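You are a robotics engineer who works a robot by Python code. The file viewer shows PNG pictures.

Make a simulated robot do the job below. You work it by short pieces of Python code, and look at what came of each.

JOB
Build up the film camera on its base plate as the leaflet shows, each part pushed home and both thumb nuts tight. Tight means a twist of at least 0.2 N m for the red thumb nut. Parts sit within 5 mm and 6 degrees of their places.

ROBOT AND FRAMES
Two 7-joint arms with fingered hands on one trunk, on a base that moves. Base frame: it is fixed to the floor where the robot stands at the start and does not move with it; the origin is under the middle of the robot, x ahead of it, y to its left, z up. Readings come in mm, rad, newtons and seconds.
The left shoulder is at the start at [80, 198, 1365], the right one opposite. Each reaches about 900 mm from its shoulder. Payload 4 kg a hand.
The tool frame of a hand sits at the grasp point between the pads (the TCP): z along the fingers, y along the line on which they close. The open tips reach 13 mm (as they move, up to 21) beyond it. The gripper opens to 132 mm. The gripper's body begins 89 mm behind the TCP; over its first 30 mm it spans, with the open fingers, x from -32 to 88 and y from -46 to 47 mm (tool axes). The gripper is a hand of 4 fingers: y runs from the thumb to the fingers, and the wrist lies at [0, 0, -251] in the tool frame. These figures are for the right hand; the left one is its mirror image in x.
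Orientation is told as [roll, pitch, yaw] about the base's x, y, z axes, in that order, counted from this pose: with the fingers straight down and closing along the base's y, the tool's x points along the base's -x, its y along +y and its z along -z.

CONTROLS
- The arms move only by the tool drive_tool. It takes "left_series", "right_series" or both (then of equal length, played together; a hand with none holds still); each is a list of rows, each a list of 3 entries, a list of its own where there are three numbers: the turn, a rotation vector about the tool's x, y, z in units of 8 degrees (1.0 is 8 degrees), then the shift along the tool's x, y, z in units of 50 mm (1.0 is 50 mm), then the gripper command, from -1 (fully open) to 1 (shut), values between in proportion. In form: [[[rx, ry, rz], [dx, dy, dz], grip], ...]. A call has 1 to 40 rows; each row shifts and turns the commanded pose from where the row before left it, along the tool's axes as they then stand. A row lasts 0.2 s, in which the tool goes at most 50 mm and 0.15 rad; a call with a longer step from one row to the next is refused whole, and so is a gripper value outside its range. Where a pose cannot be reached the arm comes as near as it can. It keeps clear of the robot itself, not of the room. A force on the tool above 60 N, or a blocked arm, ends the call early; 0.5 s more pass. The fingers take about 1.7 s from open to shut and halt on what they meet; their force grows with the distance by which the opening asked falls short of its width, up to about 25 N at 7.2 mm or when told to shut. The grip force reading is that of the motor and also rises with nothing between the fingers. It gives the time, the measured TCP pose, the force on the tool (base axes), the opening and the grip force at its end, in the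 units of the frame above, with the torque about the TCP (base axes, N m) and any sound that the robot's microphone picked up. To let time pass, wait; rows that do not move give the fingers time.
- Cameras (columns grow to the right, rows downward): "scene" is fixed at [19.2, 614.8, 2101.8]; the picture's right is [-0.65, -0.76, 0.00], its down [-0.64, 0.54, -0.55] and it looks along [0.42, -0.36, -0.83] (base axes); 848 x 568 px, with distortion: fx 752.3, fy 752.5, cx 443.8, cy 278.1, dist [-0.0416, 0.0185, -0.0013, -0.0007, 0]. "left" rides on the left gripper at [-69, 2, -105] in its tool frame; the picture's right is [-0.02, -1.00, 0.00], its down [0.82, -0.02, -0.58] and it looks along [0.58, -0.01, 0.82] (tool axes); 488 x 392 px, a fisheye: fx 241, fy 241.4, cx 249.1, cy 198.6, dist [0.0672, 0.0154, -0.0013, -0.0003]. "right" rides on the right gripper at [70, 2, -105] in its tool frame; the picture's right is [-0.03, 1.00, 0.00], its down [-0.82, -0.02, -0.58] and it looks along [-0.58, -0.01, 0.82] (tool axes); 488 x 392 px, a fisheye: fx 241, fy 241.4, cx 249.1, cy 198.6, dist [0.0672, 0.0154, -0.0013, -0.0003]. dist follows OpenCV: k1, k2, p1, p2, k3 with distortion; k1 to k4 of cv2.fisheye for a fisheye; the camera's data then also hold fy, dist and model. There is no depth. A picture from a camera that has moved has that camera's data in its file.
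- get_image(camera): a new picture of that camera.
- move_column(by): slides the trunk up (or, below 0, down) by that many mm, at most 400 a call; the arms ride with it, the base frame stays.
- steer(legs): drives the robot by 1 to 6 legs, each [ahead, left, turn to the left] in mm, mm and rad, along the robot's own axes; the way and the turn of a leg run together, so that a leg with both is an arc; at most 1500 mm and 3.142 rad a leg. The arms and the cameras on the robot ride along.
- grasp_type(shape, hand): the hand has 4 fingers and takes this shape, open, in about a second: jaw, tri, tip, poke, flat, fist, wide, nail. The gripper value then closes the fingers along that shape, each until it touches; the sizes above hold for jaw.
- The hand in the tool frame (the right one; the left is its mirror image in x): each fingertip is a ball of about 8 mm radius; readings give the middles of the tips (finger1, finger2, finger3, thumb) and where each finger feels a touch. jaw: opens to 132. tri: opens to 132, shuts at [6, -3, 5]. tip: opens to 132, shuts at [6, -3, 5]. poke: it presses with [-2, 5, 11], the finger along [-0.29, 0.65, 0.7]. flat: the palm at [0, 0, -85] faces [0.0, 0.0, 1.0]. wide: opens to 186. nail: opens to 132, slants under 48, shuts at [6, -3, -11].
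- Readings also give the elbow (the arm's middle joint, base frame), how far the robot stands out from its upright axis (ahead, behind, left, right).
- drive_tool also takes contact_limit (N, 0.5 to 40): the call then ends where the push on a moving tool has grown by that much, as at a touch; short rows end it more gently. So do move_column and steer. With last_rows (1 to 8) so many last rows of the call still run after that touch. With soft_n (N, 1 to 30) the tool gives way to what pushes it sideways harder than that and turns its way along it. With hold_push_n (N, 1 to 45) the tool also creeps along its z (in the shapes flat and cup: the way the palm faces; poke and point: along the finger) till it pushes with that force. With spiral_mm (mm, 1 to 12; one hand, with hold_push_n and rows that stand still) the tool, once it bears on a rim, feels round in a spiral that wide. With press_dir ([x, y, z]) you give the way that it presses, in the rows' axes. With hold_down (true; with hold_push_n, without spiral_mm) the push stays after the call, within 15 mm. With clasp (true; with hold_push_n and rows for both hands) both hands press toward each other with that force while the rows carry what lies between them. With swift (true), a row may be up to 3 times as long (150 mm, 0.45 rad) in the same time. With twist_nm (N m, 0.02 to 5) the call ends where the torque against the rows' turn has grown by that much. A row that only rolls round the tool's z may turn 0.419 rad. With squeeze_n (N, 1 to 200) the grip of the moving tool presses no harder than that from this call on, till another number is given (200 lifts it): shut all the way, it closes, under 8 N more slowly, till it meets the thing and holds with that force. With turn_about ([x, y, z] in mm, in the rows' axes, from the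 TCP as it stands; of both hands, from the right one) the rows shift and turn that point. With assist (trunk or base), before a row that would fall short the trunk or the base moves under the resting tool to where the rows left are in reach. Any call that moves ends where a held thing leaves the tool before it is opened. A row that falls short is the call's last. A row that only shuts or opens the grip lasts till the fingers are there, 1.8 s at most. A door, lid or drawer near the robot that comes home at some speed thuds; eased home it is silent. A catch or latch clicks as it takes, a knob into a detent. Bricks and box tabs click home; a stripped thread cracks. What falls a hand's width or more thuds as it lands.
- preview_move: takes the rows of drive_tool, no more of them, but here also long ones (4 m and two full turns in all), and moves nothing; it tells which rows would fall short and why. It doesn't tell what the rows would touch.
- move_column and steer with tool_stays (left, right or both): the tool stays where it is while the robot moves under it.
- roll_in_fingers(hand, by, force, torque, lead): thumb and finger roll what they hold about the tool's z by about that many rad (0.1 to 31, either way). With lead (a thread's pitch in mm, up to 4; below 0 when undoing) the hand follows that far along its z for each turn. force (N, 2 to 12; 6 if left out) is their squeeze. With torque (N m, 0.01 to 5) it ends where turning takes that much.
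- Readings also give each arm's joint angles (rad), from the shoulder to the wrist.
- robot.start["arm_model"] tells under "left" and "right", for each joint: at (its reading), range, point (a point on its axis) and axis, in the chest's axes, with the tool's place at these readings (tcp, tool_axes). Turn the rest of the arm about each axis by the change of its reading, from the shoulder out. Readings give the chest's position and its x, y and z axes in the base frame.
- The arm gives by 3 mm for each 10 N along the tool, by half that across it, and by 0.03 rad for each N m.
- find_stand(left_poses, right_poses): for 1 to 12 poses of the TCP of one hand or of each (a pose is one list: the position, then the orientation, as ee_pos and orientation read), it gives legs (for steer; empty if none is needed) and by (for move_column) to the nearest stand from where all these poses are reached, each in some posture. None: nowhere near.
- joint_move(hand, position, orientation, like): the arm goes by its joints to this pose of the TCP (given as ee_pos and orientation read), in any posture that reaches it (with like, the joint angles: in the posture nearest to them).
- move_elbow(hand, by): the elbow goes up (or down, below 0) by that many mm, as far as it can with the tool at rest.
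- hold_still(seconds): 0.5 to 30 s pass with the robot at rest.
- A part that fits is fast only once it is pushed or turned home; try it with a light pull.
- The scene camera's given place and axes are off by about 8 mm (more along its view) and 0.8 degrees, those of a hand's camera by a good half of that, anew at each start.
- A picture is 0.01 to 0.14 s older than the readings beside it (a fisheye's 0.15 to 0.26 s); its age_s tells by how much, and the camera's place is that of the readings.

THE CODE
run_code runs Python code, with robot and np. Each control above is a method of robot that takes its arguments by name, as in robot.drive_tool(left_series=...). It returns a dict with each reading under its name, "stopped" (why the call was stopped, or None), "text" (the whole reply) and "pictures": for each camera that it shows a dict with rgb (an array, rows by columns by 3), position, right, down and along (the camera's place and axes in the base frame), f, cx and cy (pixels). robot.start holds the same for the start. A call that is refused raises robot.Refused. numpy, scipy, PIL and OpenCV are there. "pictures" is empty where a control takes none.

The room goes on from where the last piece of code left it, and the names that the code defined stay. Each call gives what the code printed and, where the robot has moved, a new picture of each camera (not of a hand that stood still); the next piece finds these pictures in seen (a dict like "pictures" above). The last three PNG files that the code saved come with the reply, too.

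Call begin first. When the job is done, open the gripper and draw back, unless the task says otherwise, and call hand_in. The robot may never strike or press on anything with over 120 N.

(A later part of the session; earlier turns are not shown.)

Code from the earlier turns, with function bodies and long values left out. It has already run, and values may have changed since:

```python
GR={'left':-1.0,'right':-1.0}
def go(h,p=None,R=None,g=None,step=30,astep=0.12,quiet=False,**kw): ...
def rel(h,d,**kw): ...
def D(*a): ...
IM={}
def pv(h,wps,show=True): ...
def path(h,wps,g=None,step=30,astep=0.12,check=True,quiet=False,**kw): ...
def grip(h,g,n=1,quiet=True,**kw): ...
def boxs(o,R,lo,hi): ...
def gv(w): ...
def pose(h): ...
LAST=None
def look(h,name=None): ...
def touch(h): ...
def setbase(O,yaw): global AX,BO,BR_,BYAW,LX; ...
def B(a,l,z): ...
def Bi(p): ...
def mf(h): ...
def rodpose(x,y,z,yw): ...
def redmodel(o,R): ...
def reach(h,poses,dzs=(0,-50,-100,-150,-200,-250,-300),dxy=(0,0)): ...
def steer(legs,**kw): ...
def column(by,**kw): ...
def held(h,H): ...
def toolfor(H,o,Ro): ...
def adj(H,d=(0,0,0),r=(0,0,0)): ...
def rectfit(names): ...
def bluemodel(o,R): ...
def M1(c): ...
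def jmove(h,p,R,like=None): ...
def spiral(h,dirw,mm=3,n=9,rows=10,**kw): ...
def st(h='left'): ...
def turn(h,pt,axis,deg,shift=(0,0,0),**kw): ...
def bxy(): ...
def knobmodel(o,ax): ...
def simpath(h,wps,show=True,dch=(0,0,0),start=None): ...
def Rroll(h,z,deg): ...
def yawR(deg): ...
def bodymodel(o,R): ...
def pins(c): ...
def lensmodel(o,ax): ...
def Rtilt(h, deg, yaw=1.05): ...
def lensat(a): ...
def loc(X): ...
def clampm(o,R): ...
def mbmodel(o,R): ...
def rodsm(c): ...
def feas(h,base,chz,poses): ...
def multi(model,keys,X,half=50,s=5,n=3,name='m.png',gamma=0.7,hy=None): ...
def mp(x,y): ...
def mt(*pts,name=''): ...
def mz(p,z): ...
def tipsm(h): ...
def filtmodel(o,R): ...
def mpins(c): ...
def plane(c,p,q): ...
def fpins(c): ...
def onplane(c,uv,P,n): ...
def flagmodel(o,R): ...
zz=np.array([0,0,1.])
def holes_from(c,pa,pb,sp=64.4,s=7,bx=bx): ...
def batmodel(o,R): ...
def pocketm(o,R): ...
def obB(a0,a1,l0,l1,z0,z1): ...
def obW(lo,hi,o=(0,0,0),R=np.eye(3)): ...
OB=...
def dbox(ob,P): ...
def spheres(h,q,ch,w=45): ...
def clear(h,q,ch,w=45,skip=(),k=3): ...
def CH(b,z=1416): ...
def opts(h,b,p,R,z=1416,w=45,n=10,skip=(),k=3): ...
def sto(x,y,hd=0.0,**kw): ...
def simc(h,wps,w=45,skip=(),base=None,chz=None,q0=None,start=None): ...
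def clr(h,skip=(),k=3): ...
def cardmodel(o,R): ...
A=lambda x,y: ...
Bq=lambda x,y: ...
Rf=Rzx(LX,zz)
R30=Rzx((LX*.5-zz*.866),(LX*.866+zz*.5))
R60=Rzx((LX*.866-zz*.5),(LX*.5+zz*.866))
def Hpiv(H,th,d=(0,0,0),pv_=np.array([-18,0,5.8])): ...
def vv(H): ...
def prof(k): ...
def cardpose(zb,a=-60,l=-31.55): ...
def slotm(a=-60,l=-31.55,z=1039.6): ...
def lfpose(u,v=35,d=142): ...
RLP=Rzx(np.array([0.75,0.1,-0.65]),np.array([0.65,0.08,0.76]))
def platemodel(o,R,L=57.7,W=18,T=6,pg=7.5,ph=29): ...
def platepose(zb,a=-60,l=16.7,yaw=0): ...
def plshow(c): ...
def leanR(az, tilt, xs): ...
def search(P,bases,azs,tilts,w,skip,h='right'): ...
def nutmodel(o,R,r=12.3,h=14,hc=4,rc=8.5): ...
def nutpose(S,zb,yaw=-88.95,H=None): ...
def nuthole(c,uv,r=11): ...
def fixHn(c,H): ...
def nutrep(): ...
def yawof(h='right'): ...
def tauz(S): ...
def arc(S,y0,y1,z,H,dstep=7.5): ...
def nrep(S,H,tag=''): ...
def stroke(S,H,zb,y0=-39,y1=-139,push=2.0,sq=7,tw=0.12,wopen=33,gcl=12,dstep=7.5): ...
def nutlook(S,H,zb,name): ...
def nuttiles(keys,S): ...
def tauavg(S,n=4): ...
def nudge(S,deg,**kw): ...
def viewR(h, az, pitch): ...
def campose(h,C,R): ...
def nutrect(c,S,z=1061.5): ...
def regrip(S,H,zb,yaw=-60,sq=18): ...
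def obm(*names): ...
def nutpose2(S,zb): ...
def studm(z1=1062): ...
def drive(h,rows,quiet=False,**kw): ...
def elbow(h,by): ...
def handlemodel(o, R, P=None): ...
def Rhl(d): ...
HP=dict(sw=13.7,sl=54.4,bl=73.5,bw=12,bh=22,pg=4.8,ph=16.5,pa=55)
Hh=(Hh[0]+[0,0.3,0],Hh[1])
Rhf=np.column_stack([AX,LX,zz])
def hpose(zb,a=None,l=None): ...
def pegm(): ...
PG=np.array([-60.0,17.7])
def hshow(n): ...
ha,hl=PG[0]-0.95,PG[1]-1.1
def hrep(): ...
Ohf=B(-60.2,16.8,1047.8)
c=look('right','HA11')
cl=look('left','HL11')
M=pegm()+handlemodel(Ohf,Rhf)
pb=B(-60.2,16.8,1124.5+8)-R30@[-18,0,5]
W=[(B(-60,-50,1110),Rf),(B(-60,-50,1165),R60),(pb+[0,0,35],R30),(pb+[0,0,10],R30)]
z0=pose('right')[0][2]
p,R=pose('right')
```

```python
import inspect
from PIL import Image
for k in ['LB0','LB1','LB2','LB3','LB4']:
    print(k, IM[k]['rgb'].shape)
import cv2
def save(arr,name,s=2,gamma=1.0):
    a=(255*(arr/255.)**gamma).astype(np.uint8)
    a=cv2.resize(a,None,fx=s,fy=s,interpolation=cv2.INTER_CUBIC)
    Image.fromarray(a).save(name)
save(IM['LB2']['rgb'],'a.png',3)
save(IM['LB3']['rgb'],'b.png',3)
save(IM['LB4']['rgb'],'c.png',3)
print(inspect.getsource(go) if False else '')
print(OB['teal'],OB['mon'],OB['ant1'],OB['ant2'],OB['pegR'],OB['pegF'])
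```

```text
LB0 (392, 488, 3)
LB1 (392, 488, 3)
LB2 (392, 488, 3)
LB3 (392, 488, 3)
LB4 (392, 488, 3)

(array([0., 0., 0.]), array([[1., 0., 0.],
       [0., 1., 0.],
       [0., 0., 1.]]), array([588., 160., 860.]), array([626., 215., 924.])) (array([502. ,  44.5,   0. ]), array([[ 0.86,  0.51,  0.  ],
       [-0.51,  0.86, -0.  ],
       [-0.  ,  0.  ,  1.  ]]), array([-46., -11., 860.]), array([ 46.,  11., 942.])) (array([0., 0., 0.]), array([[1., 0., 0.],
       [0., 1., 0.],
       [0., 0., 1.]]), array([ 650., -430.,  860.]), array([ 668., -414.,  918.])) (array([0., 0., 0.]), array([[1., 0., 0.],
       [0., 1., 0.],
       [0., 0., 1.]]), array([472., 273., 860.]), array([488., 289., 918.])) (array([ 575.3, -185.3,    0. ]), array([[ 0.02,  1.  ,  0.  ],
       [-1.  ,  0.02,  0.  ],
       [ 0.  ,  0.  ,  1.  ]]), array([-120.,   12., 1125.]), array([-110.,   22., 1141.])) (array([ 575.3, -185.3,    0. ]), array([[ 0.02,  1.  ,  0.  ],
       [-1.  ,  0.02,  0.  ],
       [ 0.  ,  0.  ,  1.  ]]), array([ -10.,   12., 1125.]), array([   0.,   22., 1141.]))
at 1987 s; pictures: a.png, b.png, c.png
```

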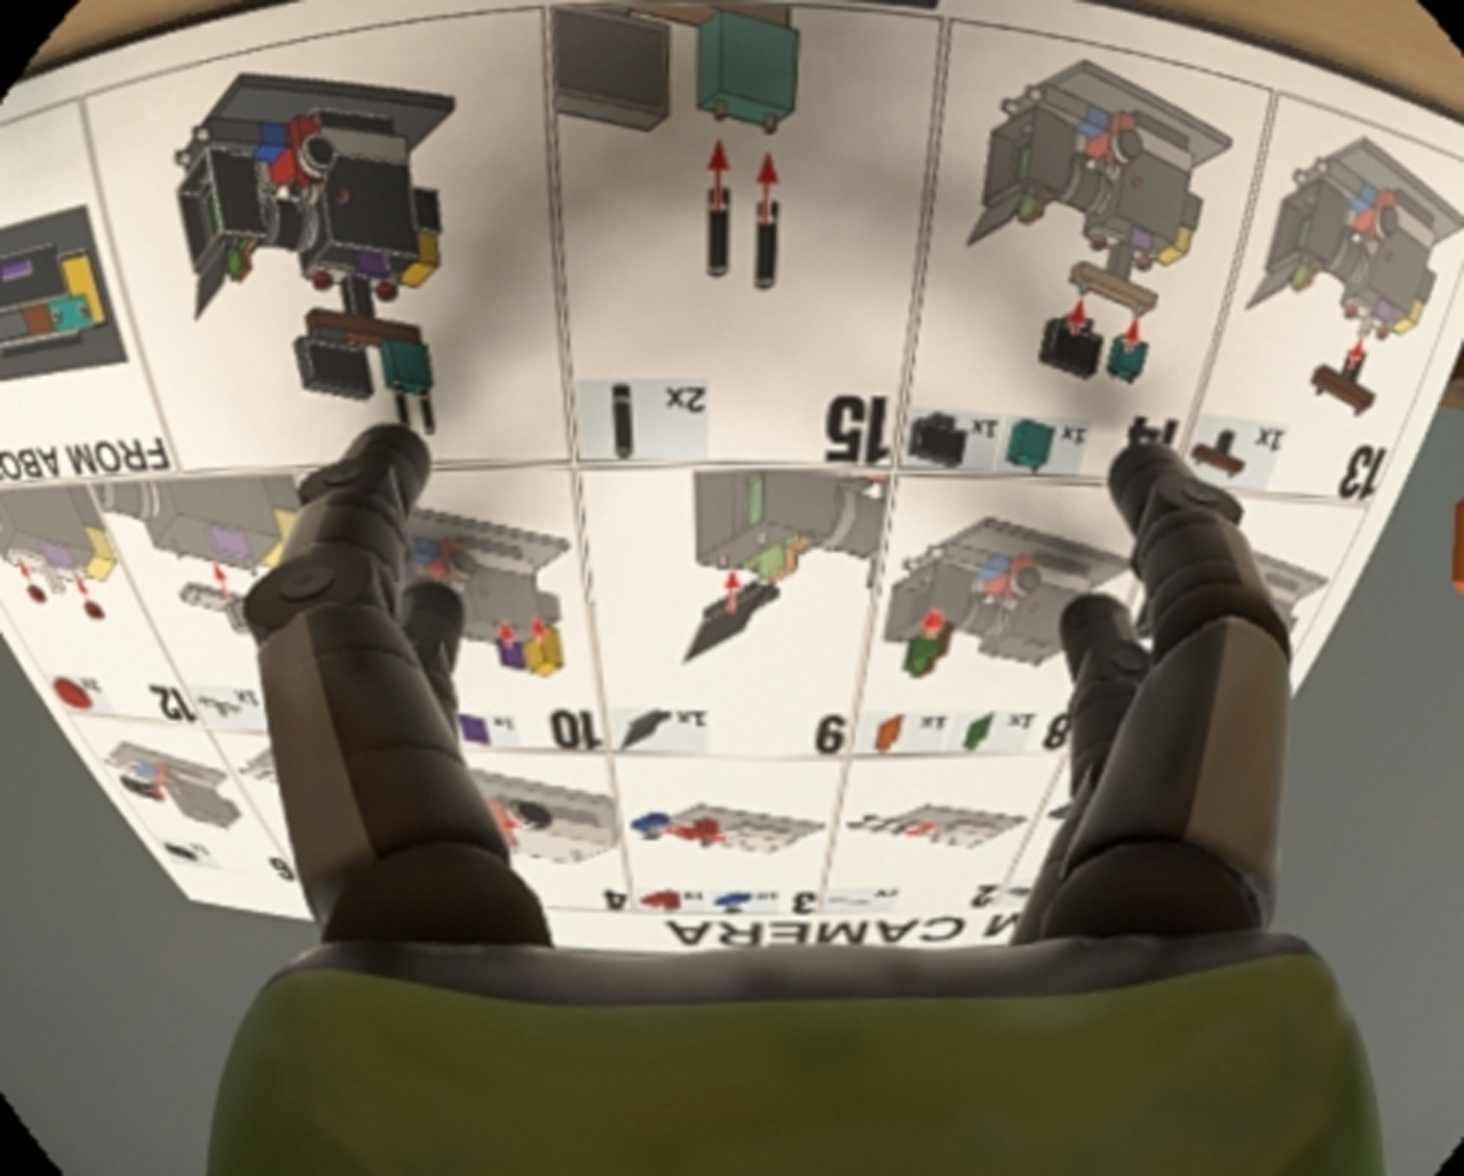

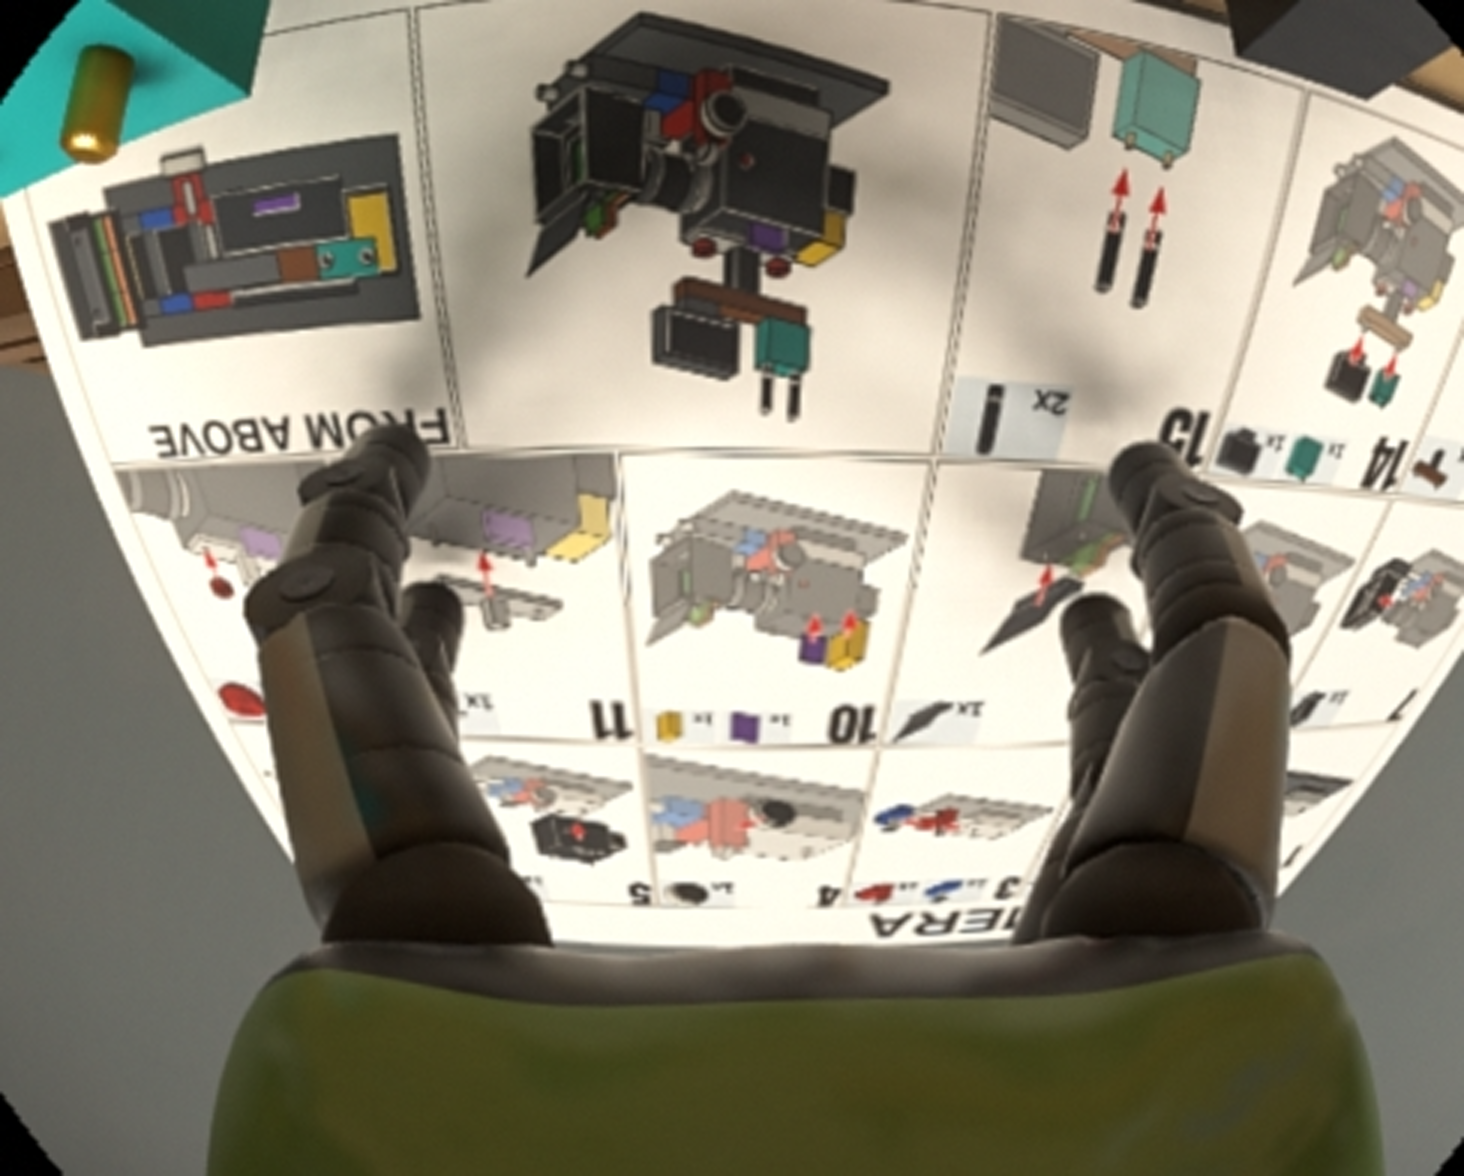

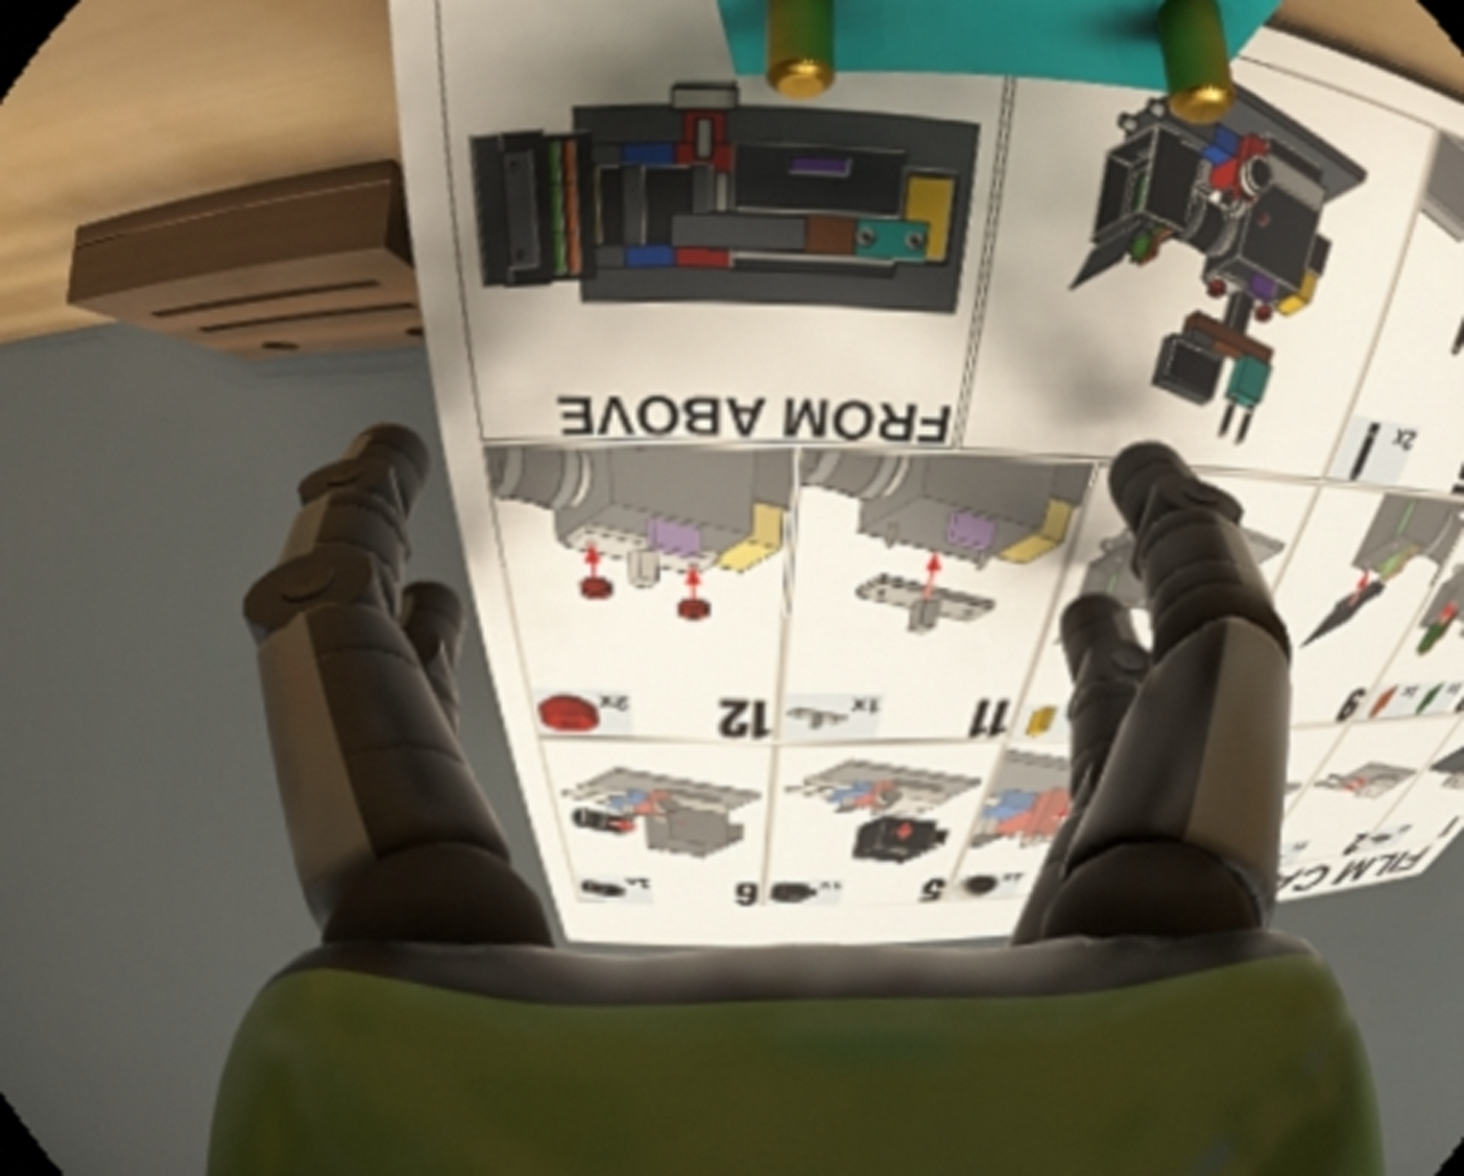

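```python
look('scene','S8'); look('right','T0'); look('left','TL0')
save(IM['S8']['rgb'],'a.png',2,0.85); save(IM['T0']['rgb'],'b.png',3,0.7); save(IM['TL0']['rgb'],'c.png',3,0.7)
for h in ('left','right'):
    p,R=pose(h); print(h,p.round(1),R.round(2).tolist())
print({k:(v if not isinstance(v,(dict,)) else '...') for k,v in LAST.items() if k not in ('pictures','text')} if isinstance(LAST,dict) else type(LAST))
```

```text
left [ 588.6  123.5 1123.3] [[0.01, -1.0, 0.02], [-0.37, -0.02, -0.93], [0.93, -0.0, -0.37]]
right [ 603.9 -124.  1181.2] [[0.87, 0.02, 0.5], [0.02, -1.0, 0.01], [0.5, 0.0, -0.87]]
{'stopped': None, 't': 1986.4, 'left_ee_pos': [590.4, 123.7, 1124.7], 'left_orientation': [-0.001, 1.19, 1.59], 'left_force': [0.0, 0.1, 0.1], 'left_wrist_torque': [0.04, 0.0, 0.0], 'left_opening': 96.0, 'left_grasp_force': 0.0, 'left_shape': 'jaw', 'left_fingertips': [[-17.4, 57.3, 4.7], [18.2, 57.8, 5.8], [17.5, -57.7, 5.3], [-19.1, -57.9, 5.1]], 'left_joint angles': [0.175, 0.728, 0.791, 0.297, 2.039, -2.255, -2.157], 'left_elbow': [279.6, 303.4, 1178.5], 'right_ee_pos': [604.5, -125.1, 1180.9], 'right_orientation': [0.004, 0.522, -3.117], 'right_force': [-0.2, -0.5, -0.3], 'right_wrist_torque': [-0.02, 0.01, -0.01], 'right_opening': 0.0, 'right_grasp_force': 25.1, 'right_shape': 'jaw', 'right_fingertips': [[18.0, 5.7, 3.6], [-17.7, 6.2, 5.0], [-17.7, -5.0, 4.4], [18.4, -2.7, 4.1]], 'right_joint angles': [-0.03, 0.487, 1.377, 0.476, 0.829, -2.286, 2.403], 'right_elbow': [229.6, -133.5, 1213.7], "right joints allow a turn about the tool's z of": [0.698, -5.76], 'trunk travel left (down, up)': [-689.0, 151.0], 'robot x, y, heading': [-78.3, 59.8, -0.004], 'stands out': [742.0, 275.0, 356.0, 275.0], 'chest position': [-73.8, 60.9, 1279.7], 'chest axes': [[1.0, -0.0057, -0.0038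], [0.0057, 1.0, -0.0003], [0.0038, 0.0003, 1.0]], 'stops so far': 5}
at 1988 s; pictures: scene, a.png, b.png, c.png
```

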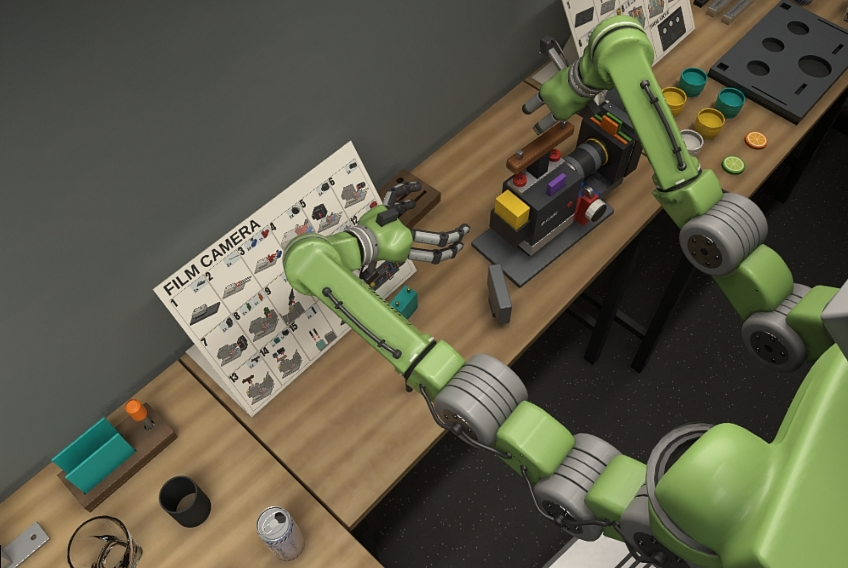

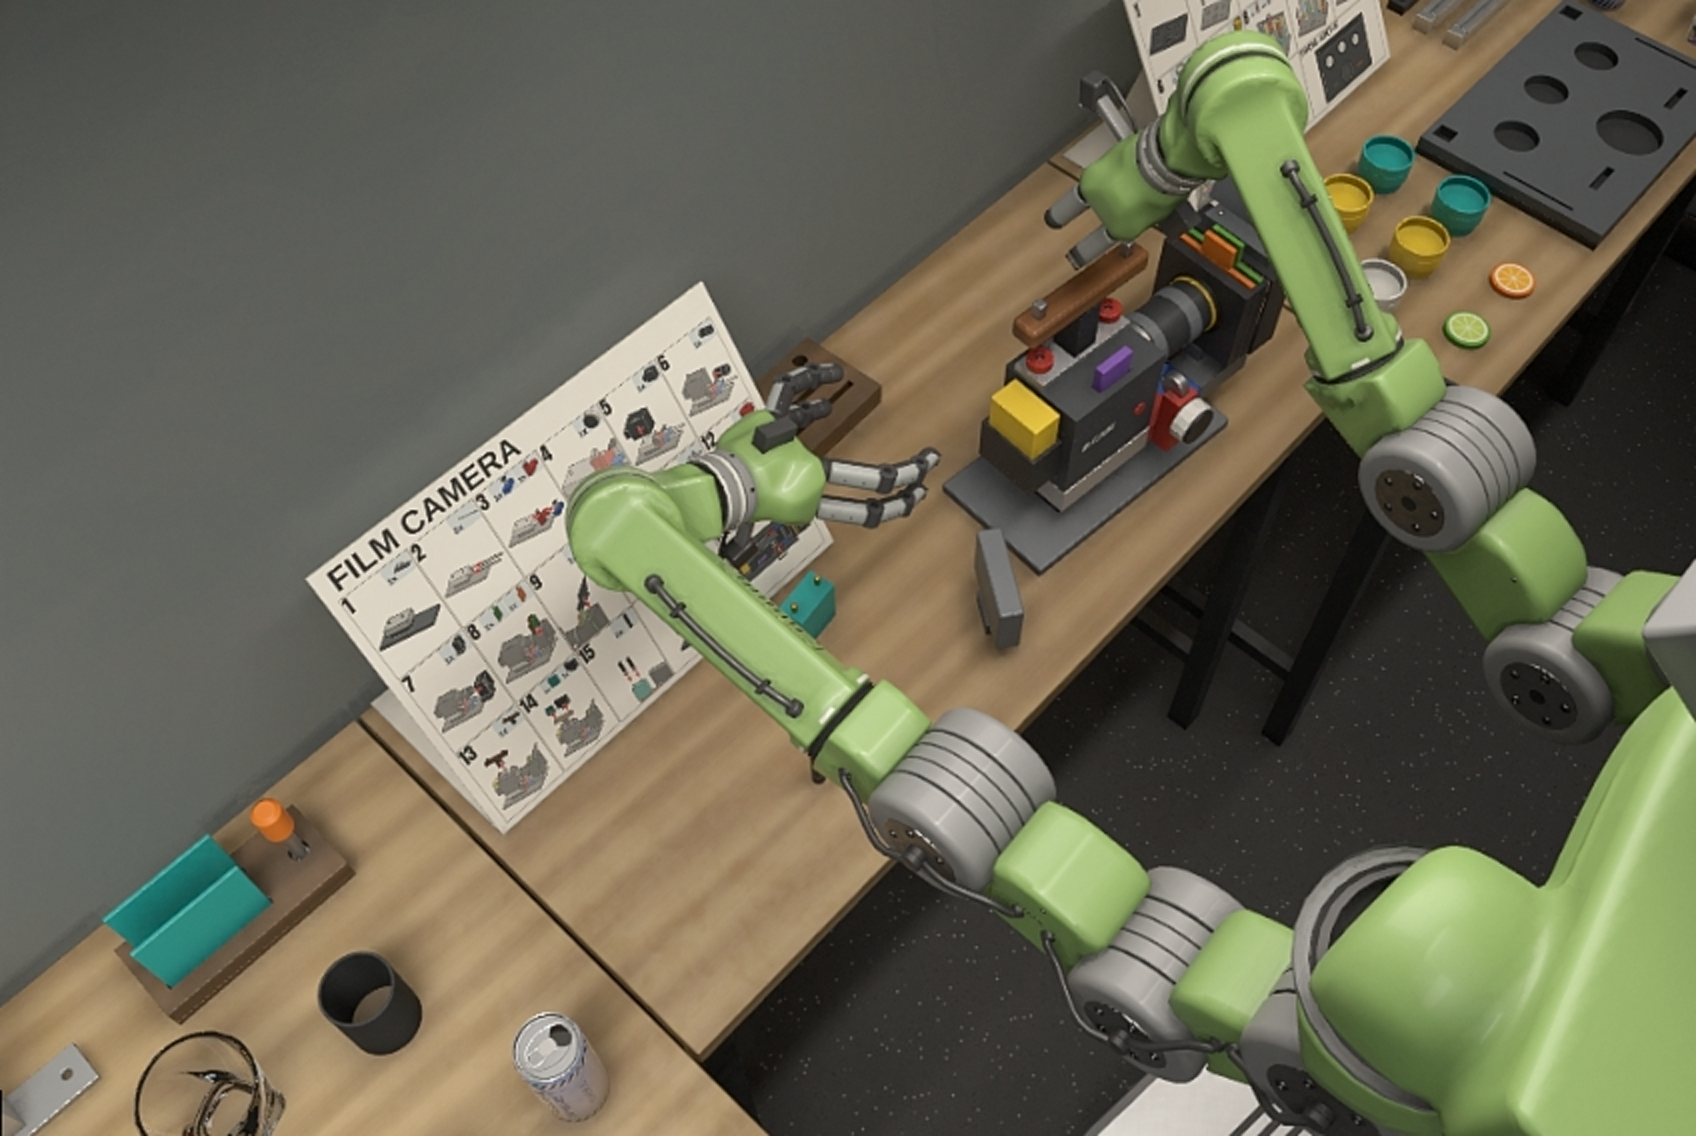

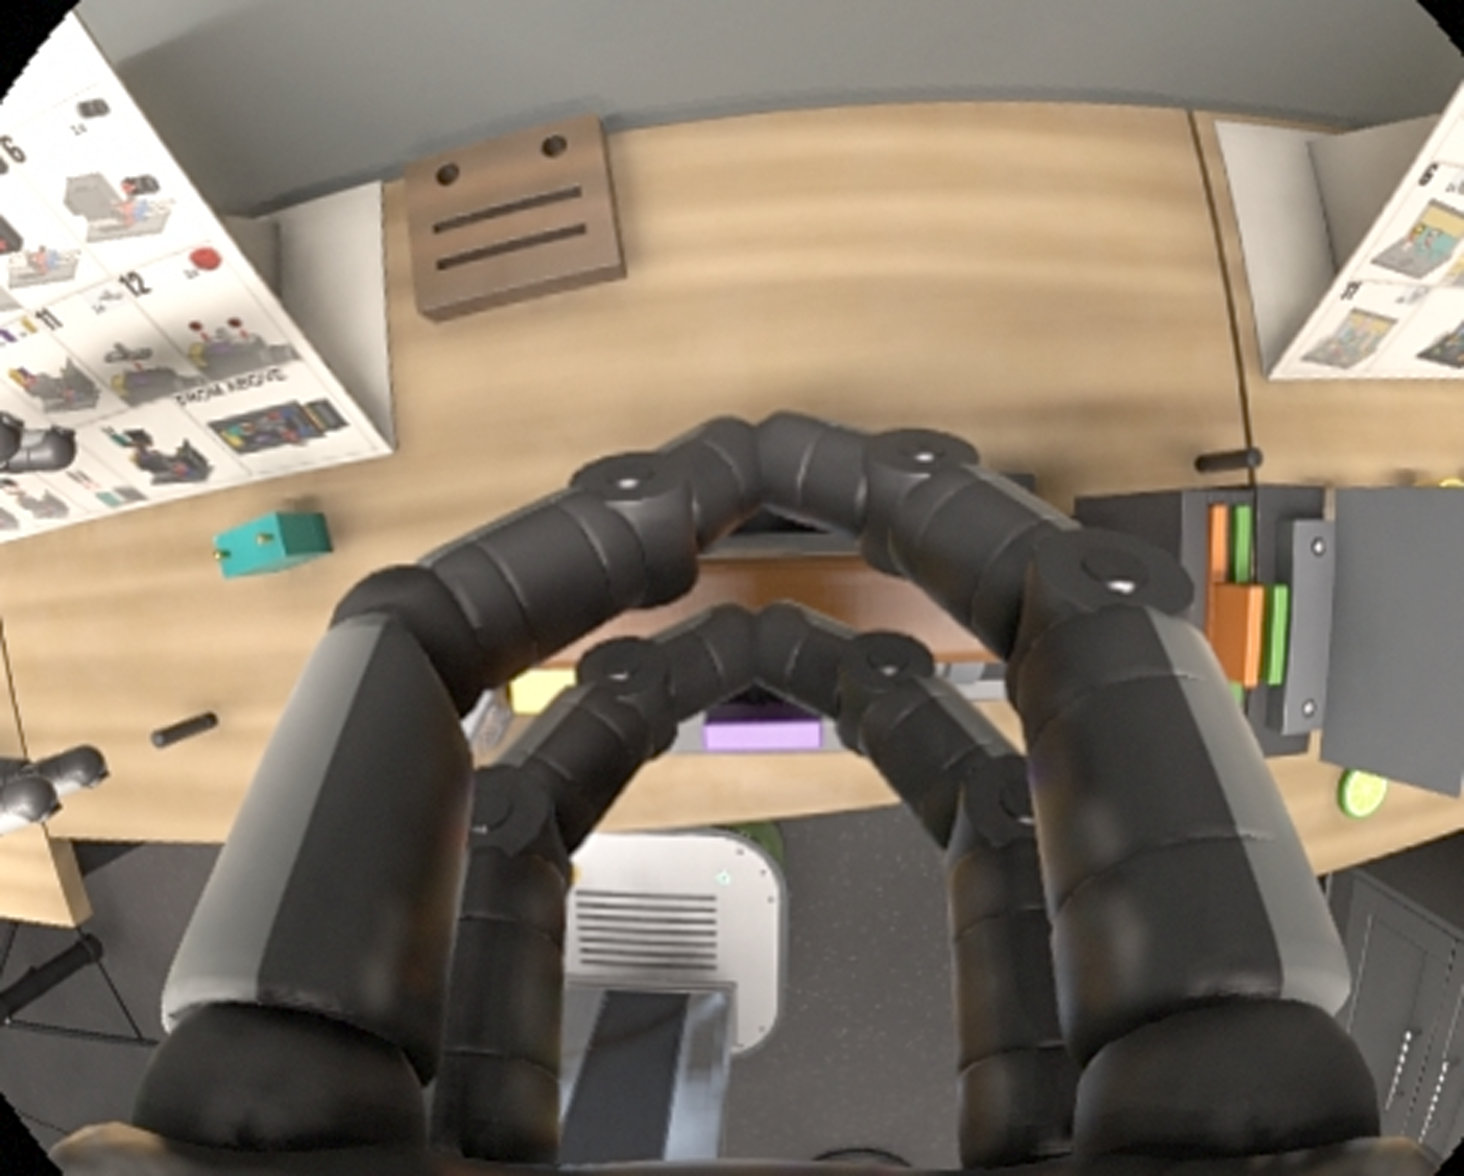

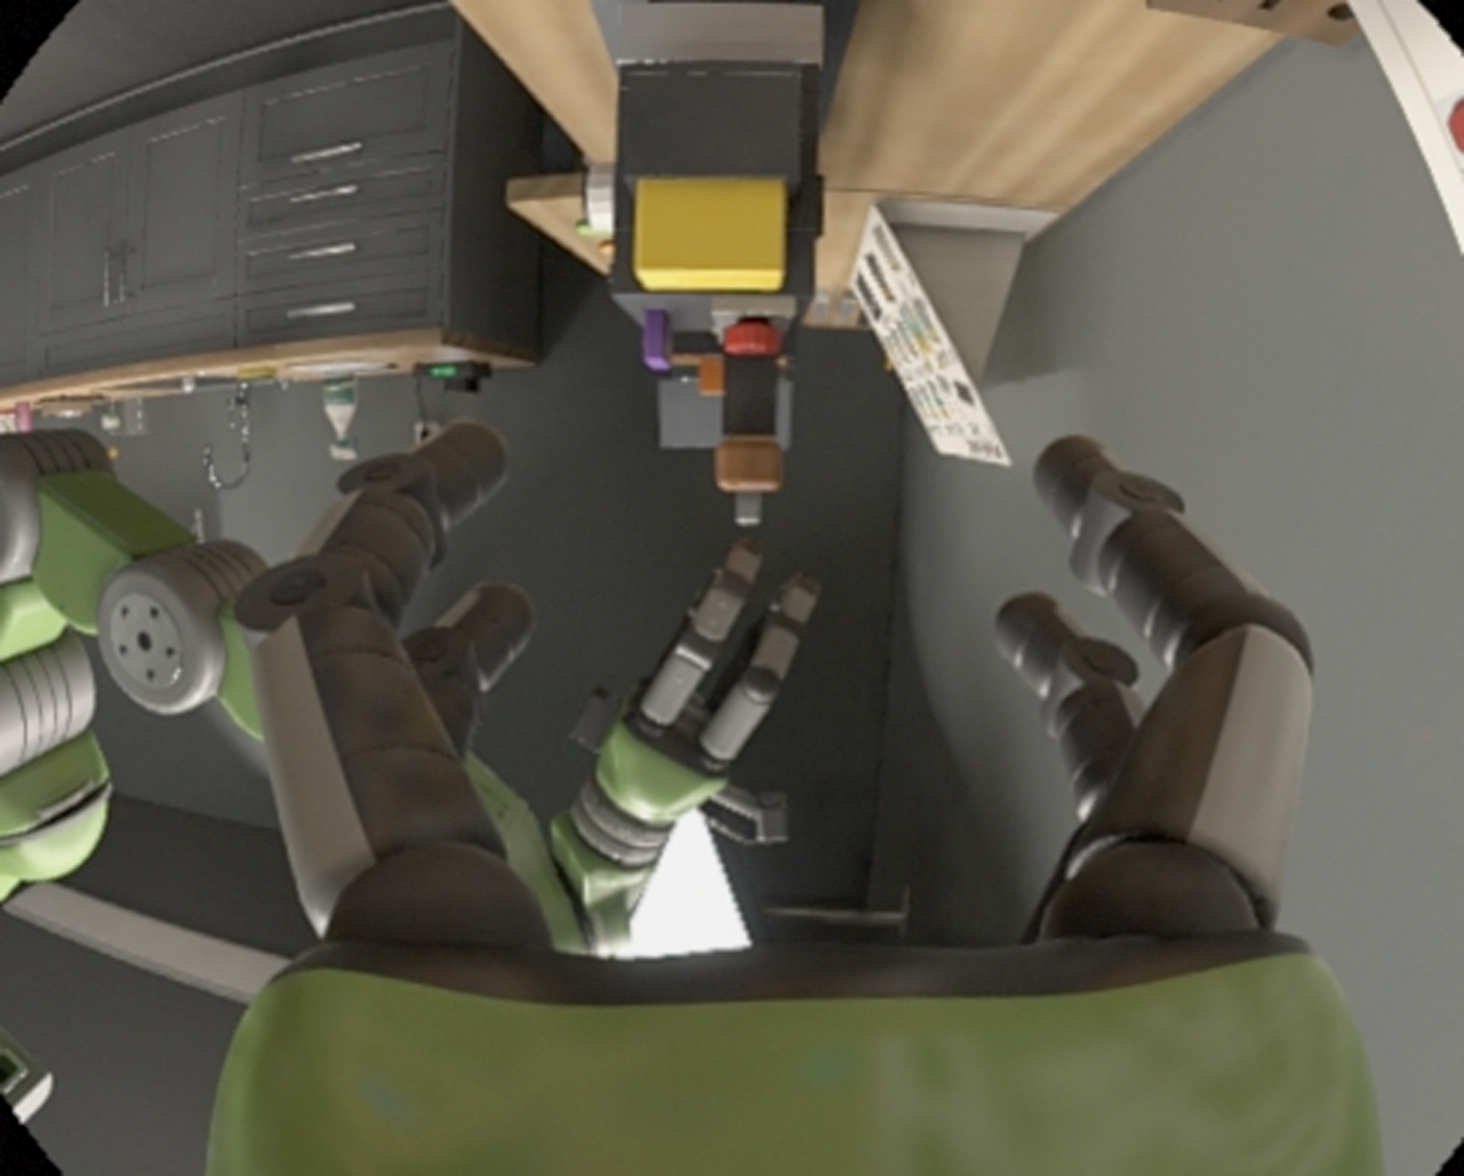

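```python
r=column(135)
print(LAST['chest position'])
for h in ('left','right'):
    p,R=pose(h); print(h,p.round(1))
print(RLP.round(2))
pl,Rl=pose('left')
simc('left',[(pl+np.array([-20,140,-20]),Rl)],w=96)
pr,Rr=pose('right')
wps=[(np.array([560,-125,1270.]),D(0,0,-130)),(np.array([520,-40,1200.]),D(0,0,-60)),(np.array([490,44,1080.]),D(0,0,-30.5)),(np.array([502,44,960.]),D(0,0,-30.5))]
simc('right',wps,w=60)
```

```text
chest [-73.3, 61.1, 1410.7] stop None
left t 1990.1 p [ 589.8  122.4 1257.4] z [0.019, -0.928, -0.372] x [0.007, -0.372, 0.928] F [-0.5  0.8 -0.5] T [-0.01  0.    0.02] open 96.0 gf 0.0 stop None
right t 1990.1 p [ 603.3 -122.2 1316. ] z [0.499, 0.008, -0.866] x [0.866, 0.02, 0.499] F [ 0.  -0.3  0.5] T [-0.02  0.    0.  ] open 0.0 gf 25.0 stop None
[-73.8, 60.9, 1279.7]
left [ 589.8  122.4 1257.4]
right [ 603.3 -122.2 1316. ]
[[ 0.65  0.13  0.75]
 [ 0.08 -0.99  0.1 ]
 [ 0.76 -0.   -0.65]]
[ 0.41  0.9   0.65  0.11  2.23 -2.56 -2.16] err 0.0 m6 2.33 [(194, 'wall', 'f-18'), (195, 'wall', 'f+18'), (196, 'wall', 'fore')]
[-0.03  0.9   1.09  0.06  1.27 -2.83  1.99] err 4.2 m6 2.36 [(115, 'pegF', 'f-18tip'), (121, 'pegF', 'f+18tip'), (122, 'pegR', 'f+18tip')]
[-0.19  0.53  1.3   0.23  1.27 -2.83  0.93] err 2.5 m6 2.83 [(57, 'pegR', 'f-18tip'), (65, 'bar', 'f-18tip'), (72, 'pegR', 'f-18')]
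[-0.36  0.35  0.91  0.76  1.15 -2.7   0.46] err 0.0 m6 2.70 [(53, 'bar', 'f-18tip'), (58, 'bat', 'f-18tip'), (60, 'pegR', 'f-18tip')]
[-0.35  0.45  0.43  0.92  0.81 -2.25  0.12] err 0.0 m6 2.25 [(22, 'mon', 'f+18tip'), (22, 'mon', 'f-18tip'), (31, 'bat', 'f-18')]
at 1990 s; pictures: scene, right, left
```

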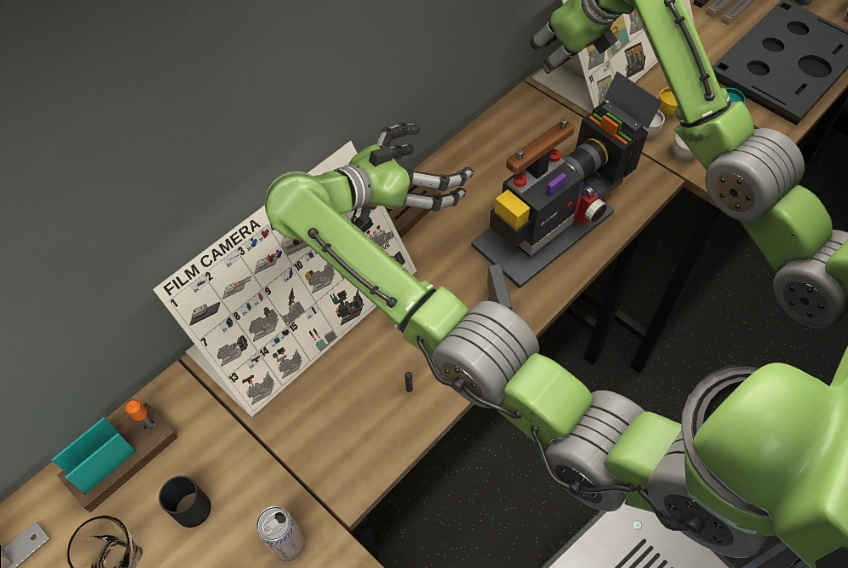

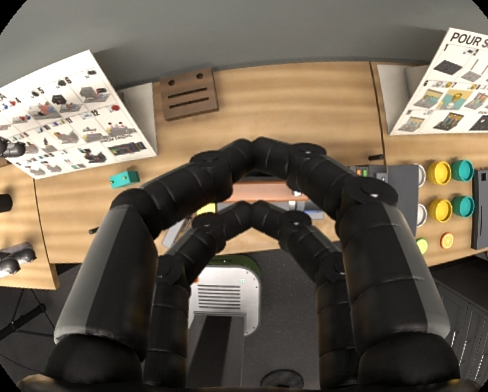

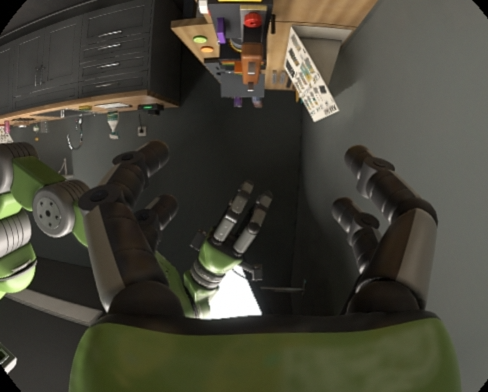

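```python
pl,Rl=pose('left')
go('left',pl+np.array([-20,140,-20]),Rl)
grip('right',-1,1,squeeze_n=200)
go('right',np.array([600,-125,1235.]),R30); look('right','T1')
Ra=D(0,0,-89)
print(pv('right',[(np.array([590,-125,1235.]),D(0,0,-140)),(B(-60,16.5,1225),Ra)]))
save(IM['T1']['rgb'],'b.png',3,0.7)
```

```text
left t 1992.1 p [ 569.1  261.2 1237.5] z [0.019, -0.928, -0.372] x [0.007, -0.372, 0.928] F [ 0.  -0.3  0.6] T [ 0.02 -0.02  0.  ] open 96.0 gf 0.1 stop None
right t 1994.5 p [ 600.  -124.4 1234.9] z [0.5, 0.008, -0.866] x [0.866, 0.017, 0.5] F [ 0.2 -0.3  0.1] T [-0.03  0.02 -0.03] open 131.4 gf 0.1 stop None
preview 13 ['every row is in reach']
True
at 1995 s; pictures: scene, right, left, b.png
```

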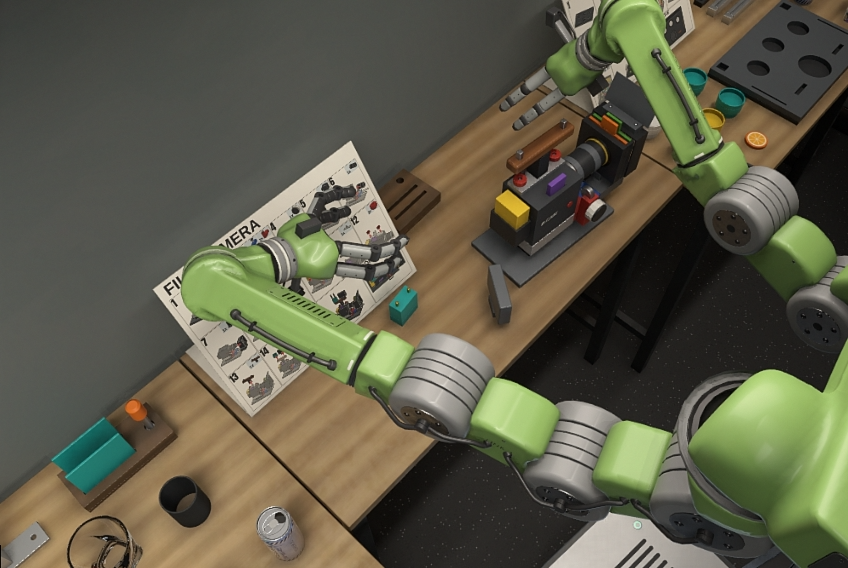

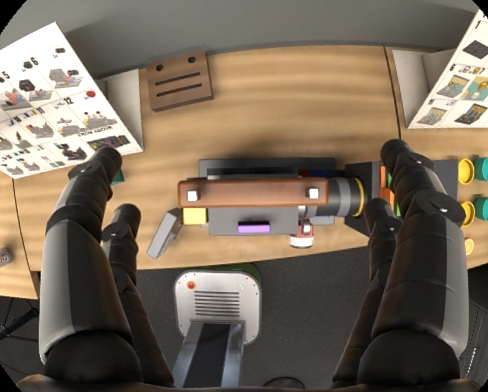

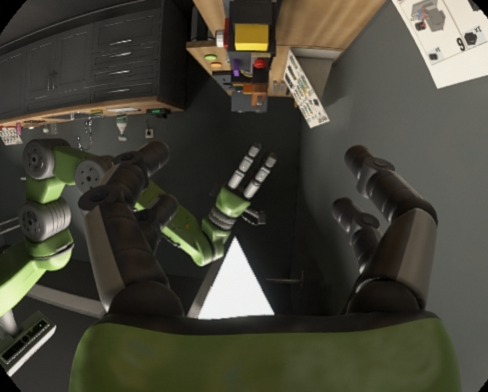

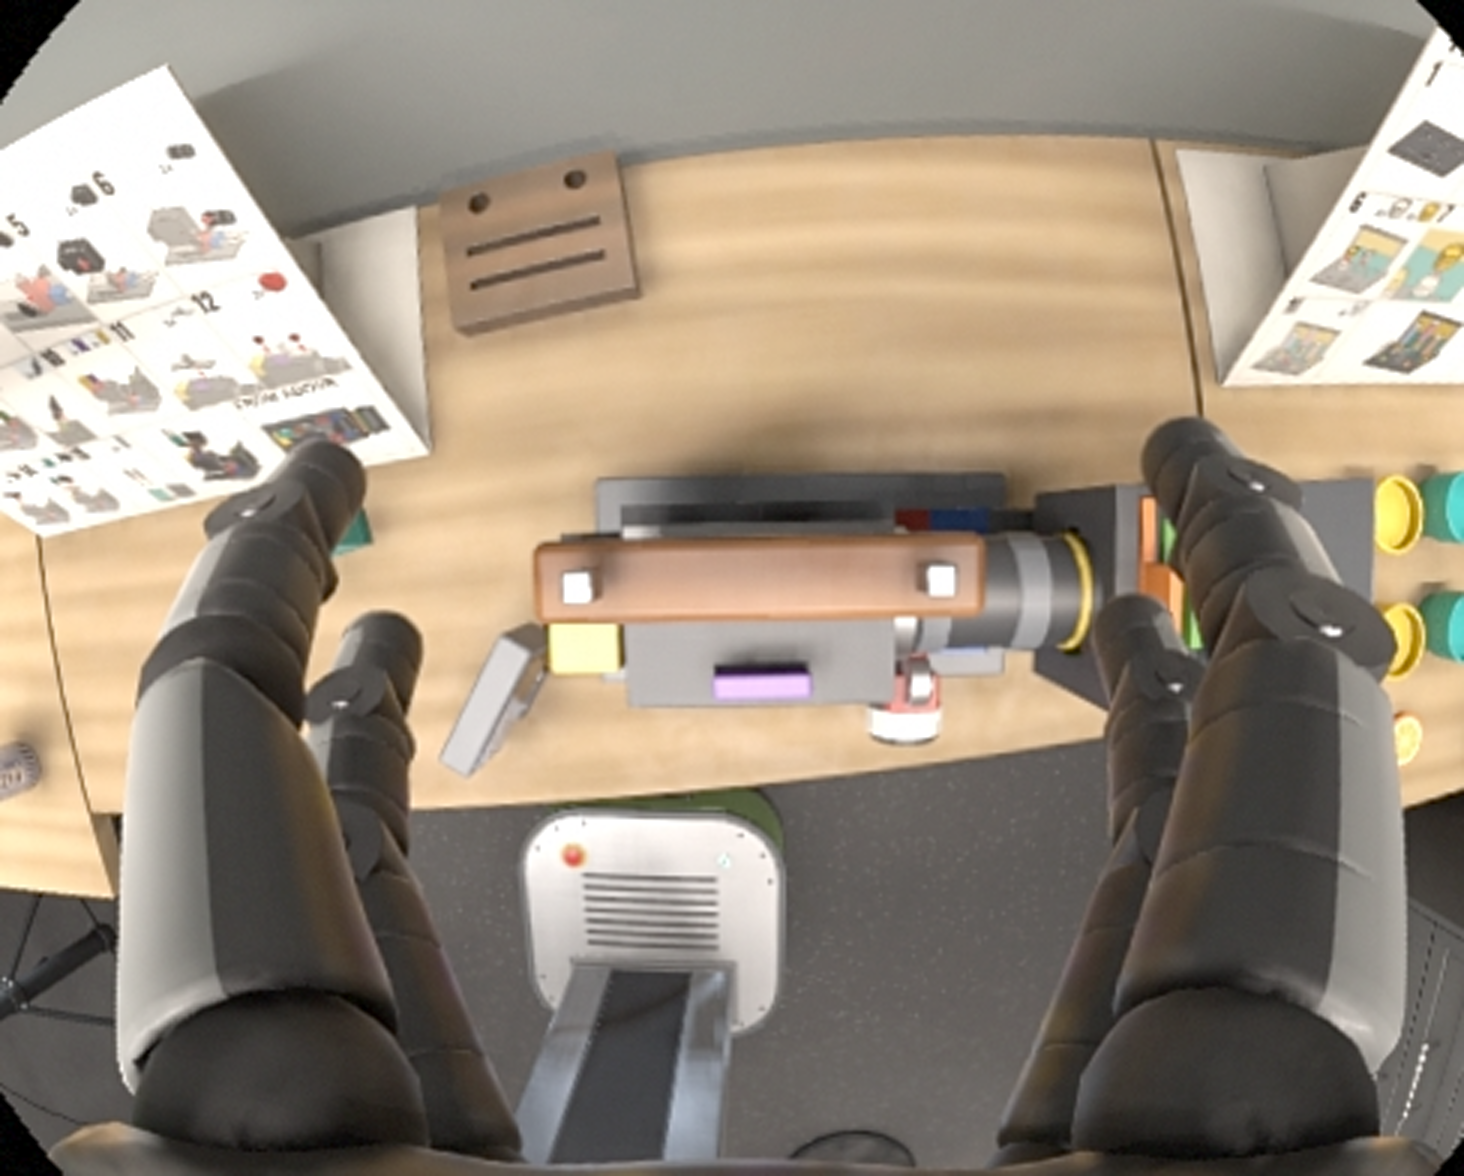

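```python
Ra=D(0,0,-88.95)
path('right',[(np.array([590,-125,1235.]),D(0,0,-140)),(B(-60,16.5,1225),Ra)]); look('right','T2')
go('right',B(-5,16.5,1195),Ra); look('right','T3')
go('right',B(-115,16.5,1180),Ra); look('right','T4')
def pegs(a1=-115,a2=-5,l1=16.5,l2=16.5,z0=1125.5,z1=1141.5,w=4.8,bar=True):
    Rb=np.array([AX,LX,[0,0,1.]]).T
    s=boxs(B(a1,l1,0),Rb,[-w,-w,z0],[w,w,z1])+boxs(B(a2,l2,0),Rb,[-w,-w,z0],[w,w,z1])
    return s
multi(pegs(),['T1','T2','T3','T4','TL0','HL13'],B(-115,16.5,1135),half=25,s=10,n=3,name='a.png')
multi(pegs(),['T1','T2','T3','T4'],B(-5,16.5,1135),half=25,s=10,n=2,name='b.png')
```

```text
right t 1999.3 p [ 590.9 -125.3 1225.7] z [-0.001, 0.002, -1.0] x [-0.019, 1.0, 0.002] F [ 0.   0.1 -0.1] T [-0.04 -0.02 -0.02] open 131.4 gf 0.1 stop None
right t 2001.0 p [ 591.8 -180.  1194.8] z [-0.001, 0.001, -1.0] x [-0.018, 1.0, 0.001] F [-0.9  0.6 -0.1] T [0.02 0.02 0.01] open 131.4 gf 0.1 stop None
right t 2002.8 p [ 589.6  -69.4 1180.3] z [-0.001, 0.001, -1.0] x [-0.018, 1.0, 0.001] F [-0.2 -0.5  0.2] T [-0.01  0.   -0.05] open 131.4 gf 0.0 stop None
at 2003 s; pictures: scene, right, b.png
```

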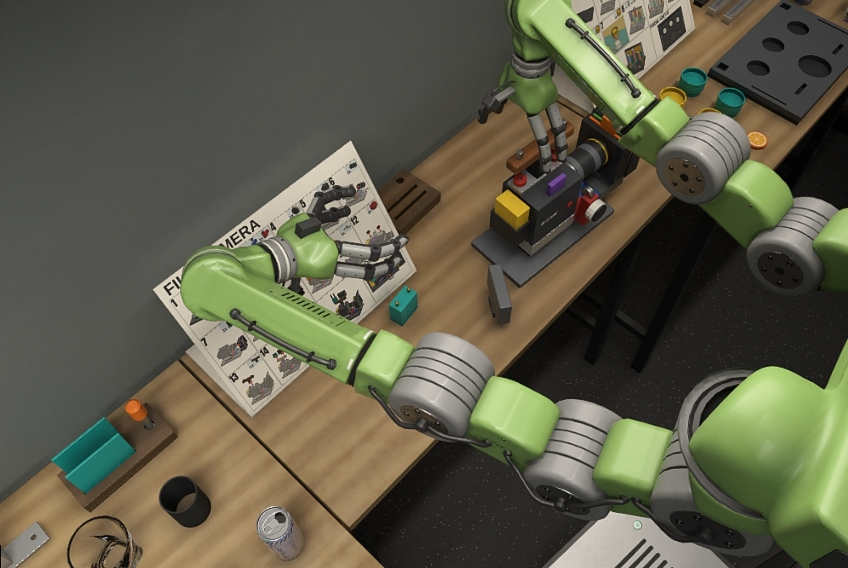

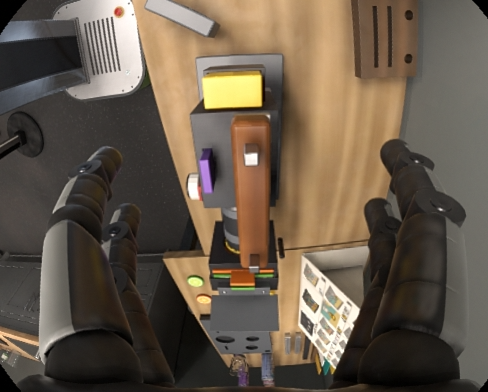

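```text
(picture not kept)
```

```python
multi(pegs(l1=17,l2=17,z1=1140.5,w=4.5),['T1','T2','T4','TL0'],B(-115,16.5,1135),half=25,s=8,n=2,name='a.png')
Rm0=D(0,0,-30.5)
wps=[(np.array([540,-50,1200.]),D(0,0,-60)),(np.array([480,44,1120.]),Rm0),(np.array([480,57,1010.]),Rm0)]
simc('right',wps,w=132)
```

```text
[-0.16  0.64  1.16  0.26  1.27 -2.83  0.9 ] err 0.0 m6 2.66 [(55, 'pegR', 'f-18tip'), (62, 'bar', 'f-18tip'), (63, 'pegR', 'f+18tip')]
[-0.37  0.31  1.16  0.58  1.26 -2.82  0.58] err 0.0 m6 2.82 [(66, 'bar', 'f-18tip'), (69, 'pegR', 'f-18tip'), (76, 'pegR', 'f-18')]
[-0.39  0.33  0.68  0.92  0.99 -2.51  0.34] err 0.0 m6 2.51 [(62, 'bat', 'f-18'), (69, 'bat', 'f-18tip'), (76, 'body', 'f-18')]
at 2003 s; pictures: a.png
```

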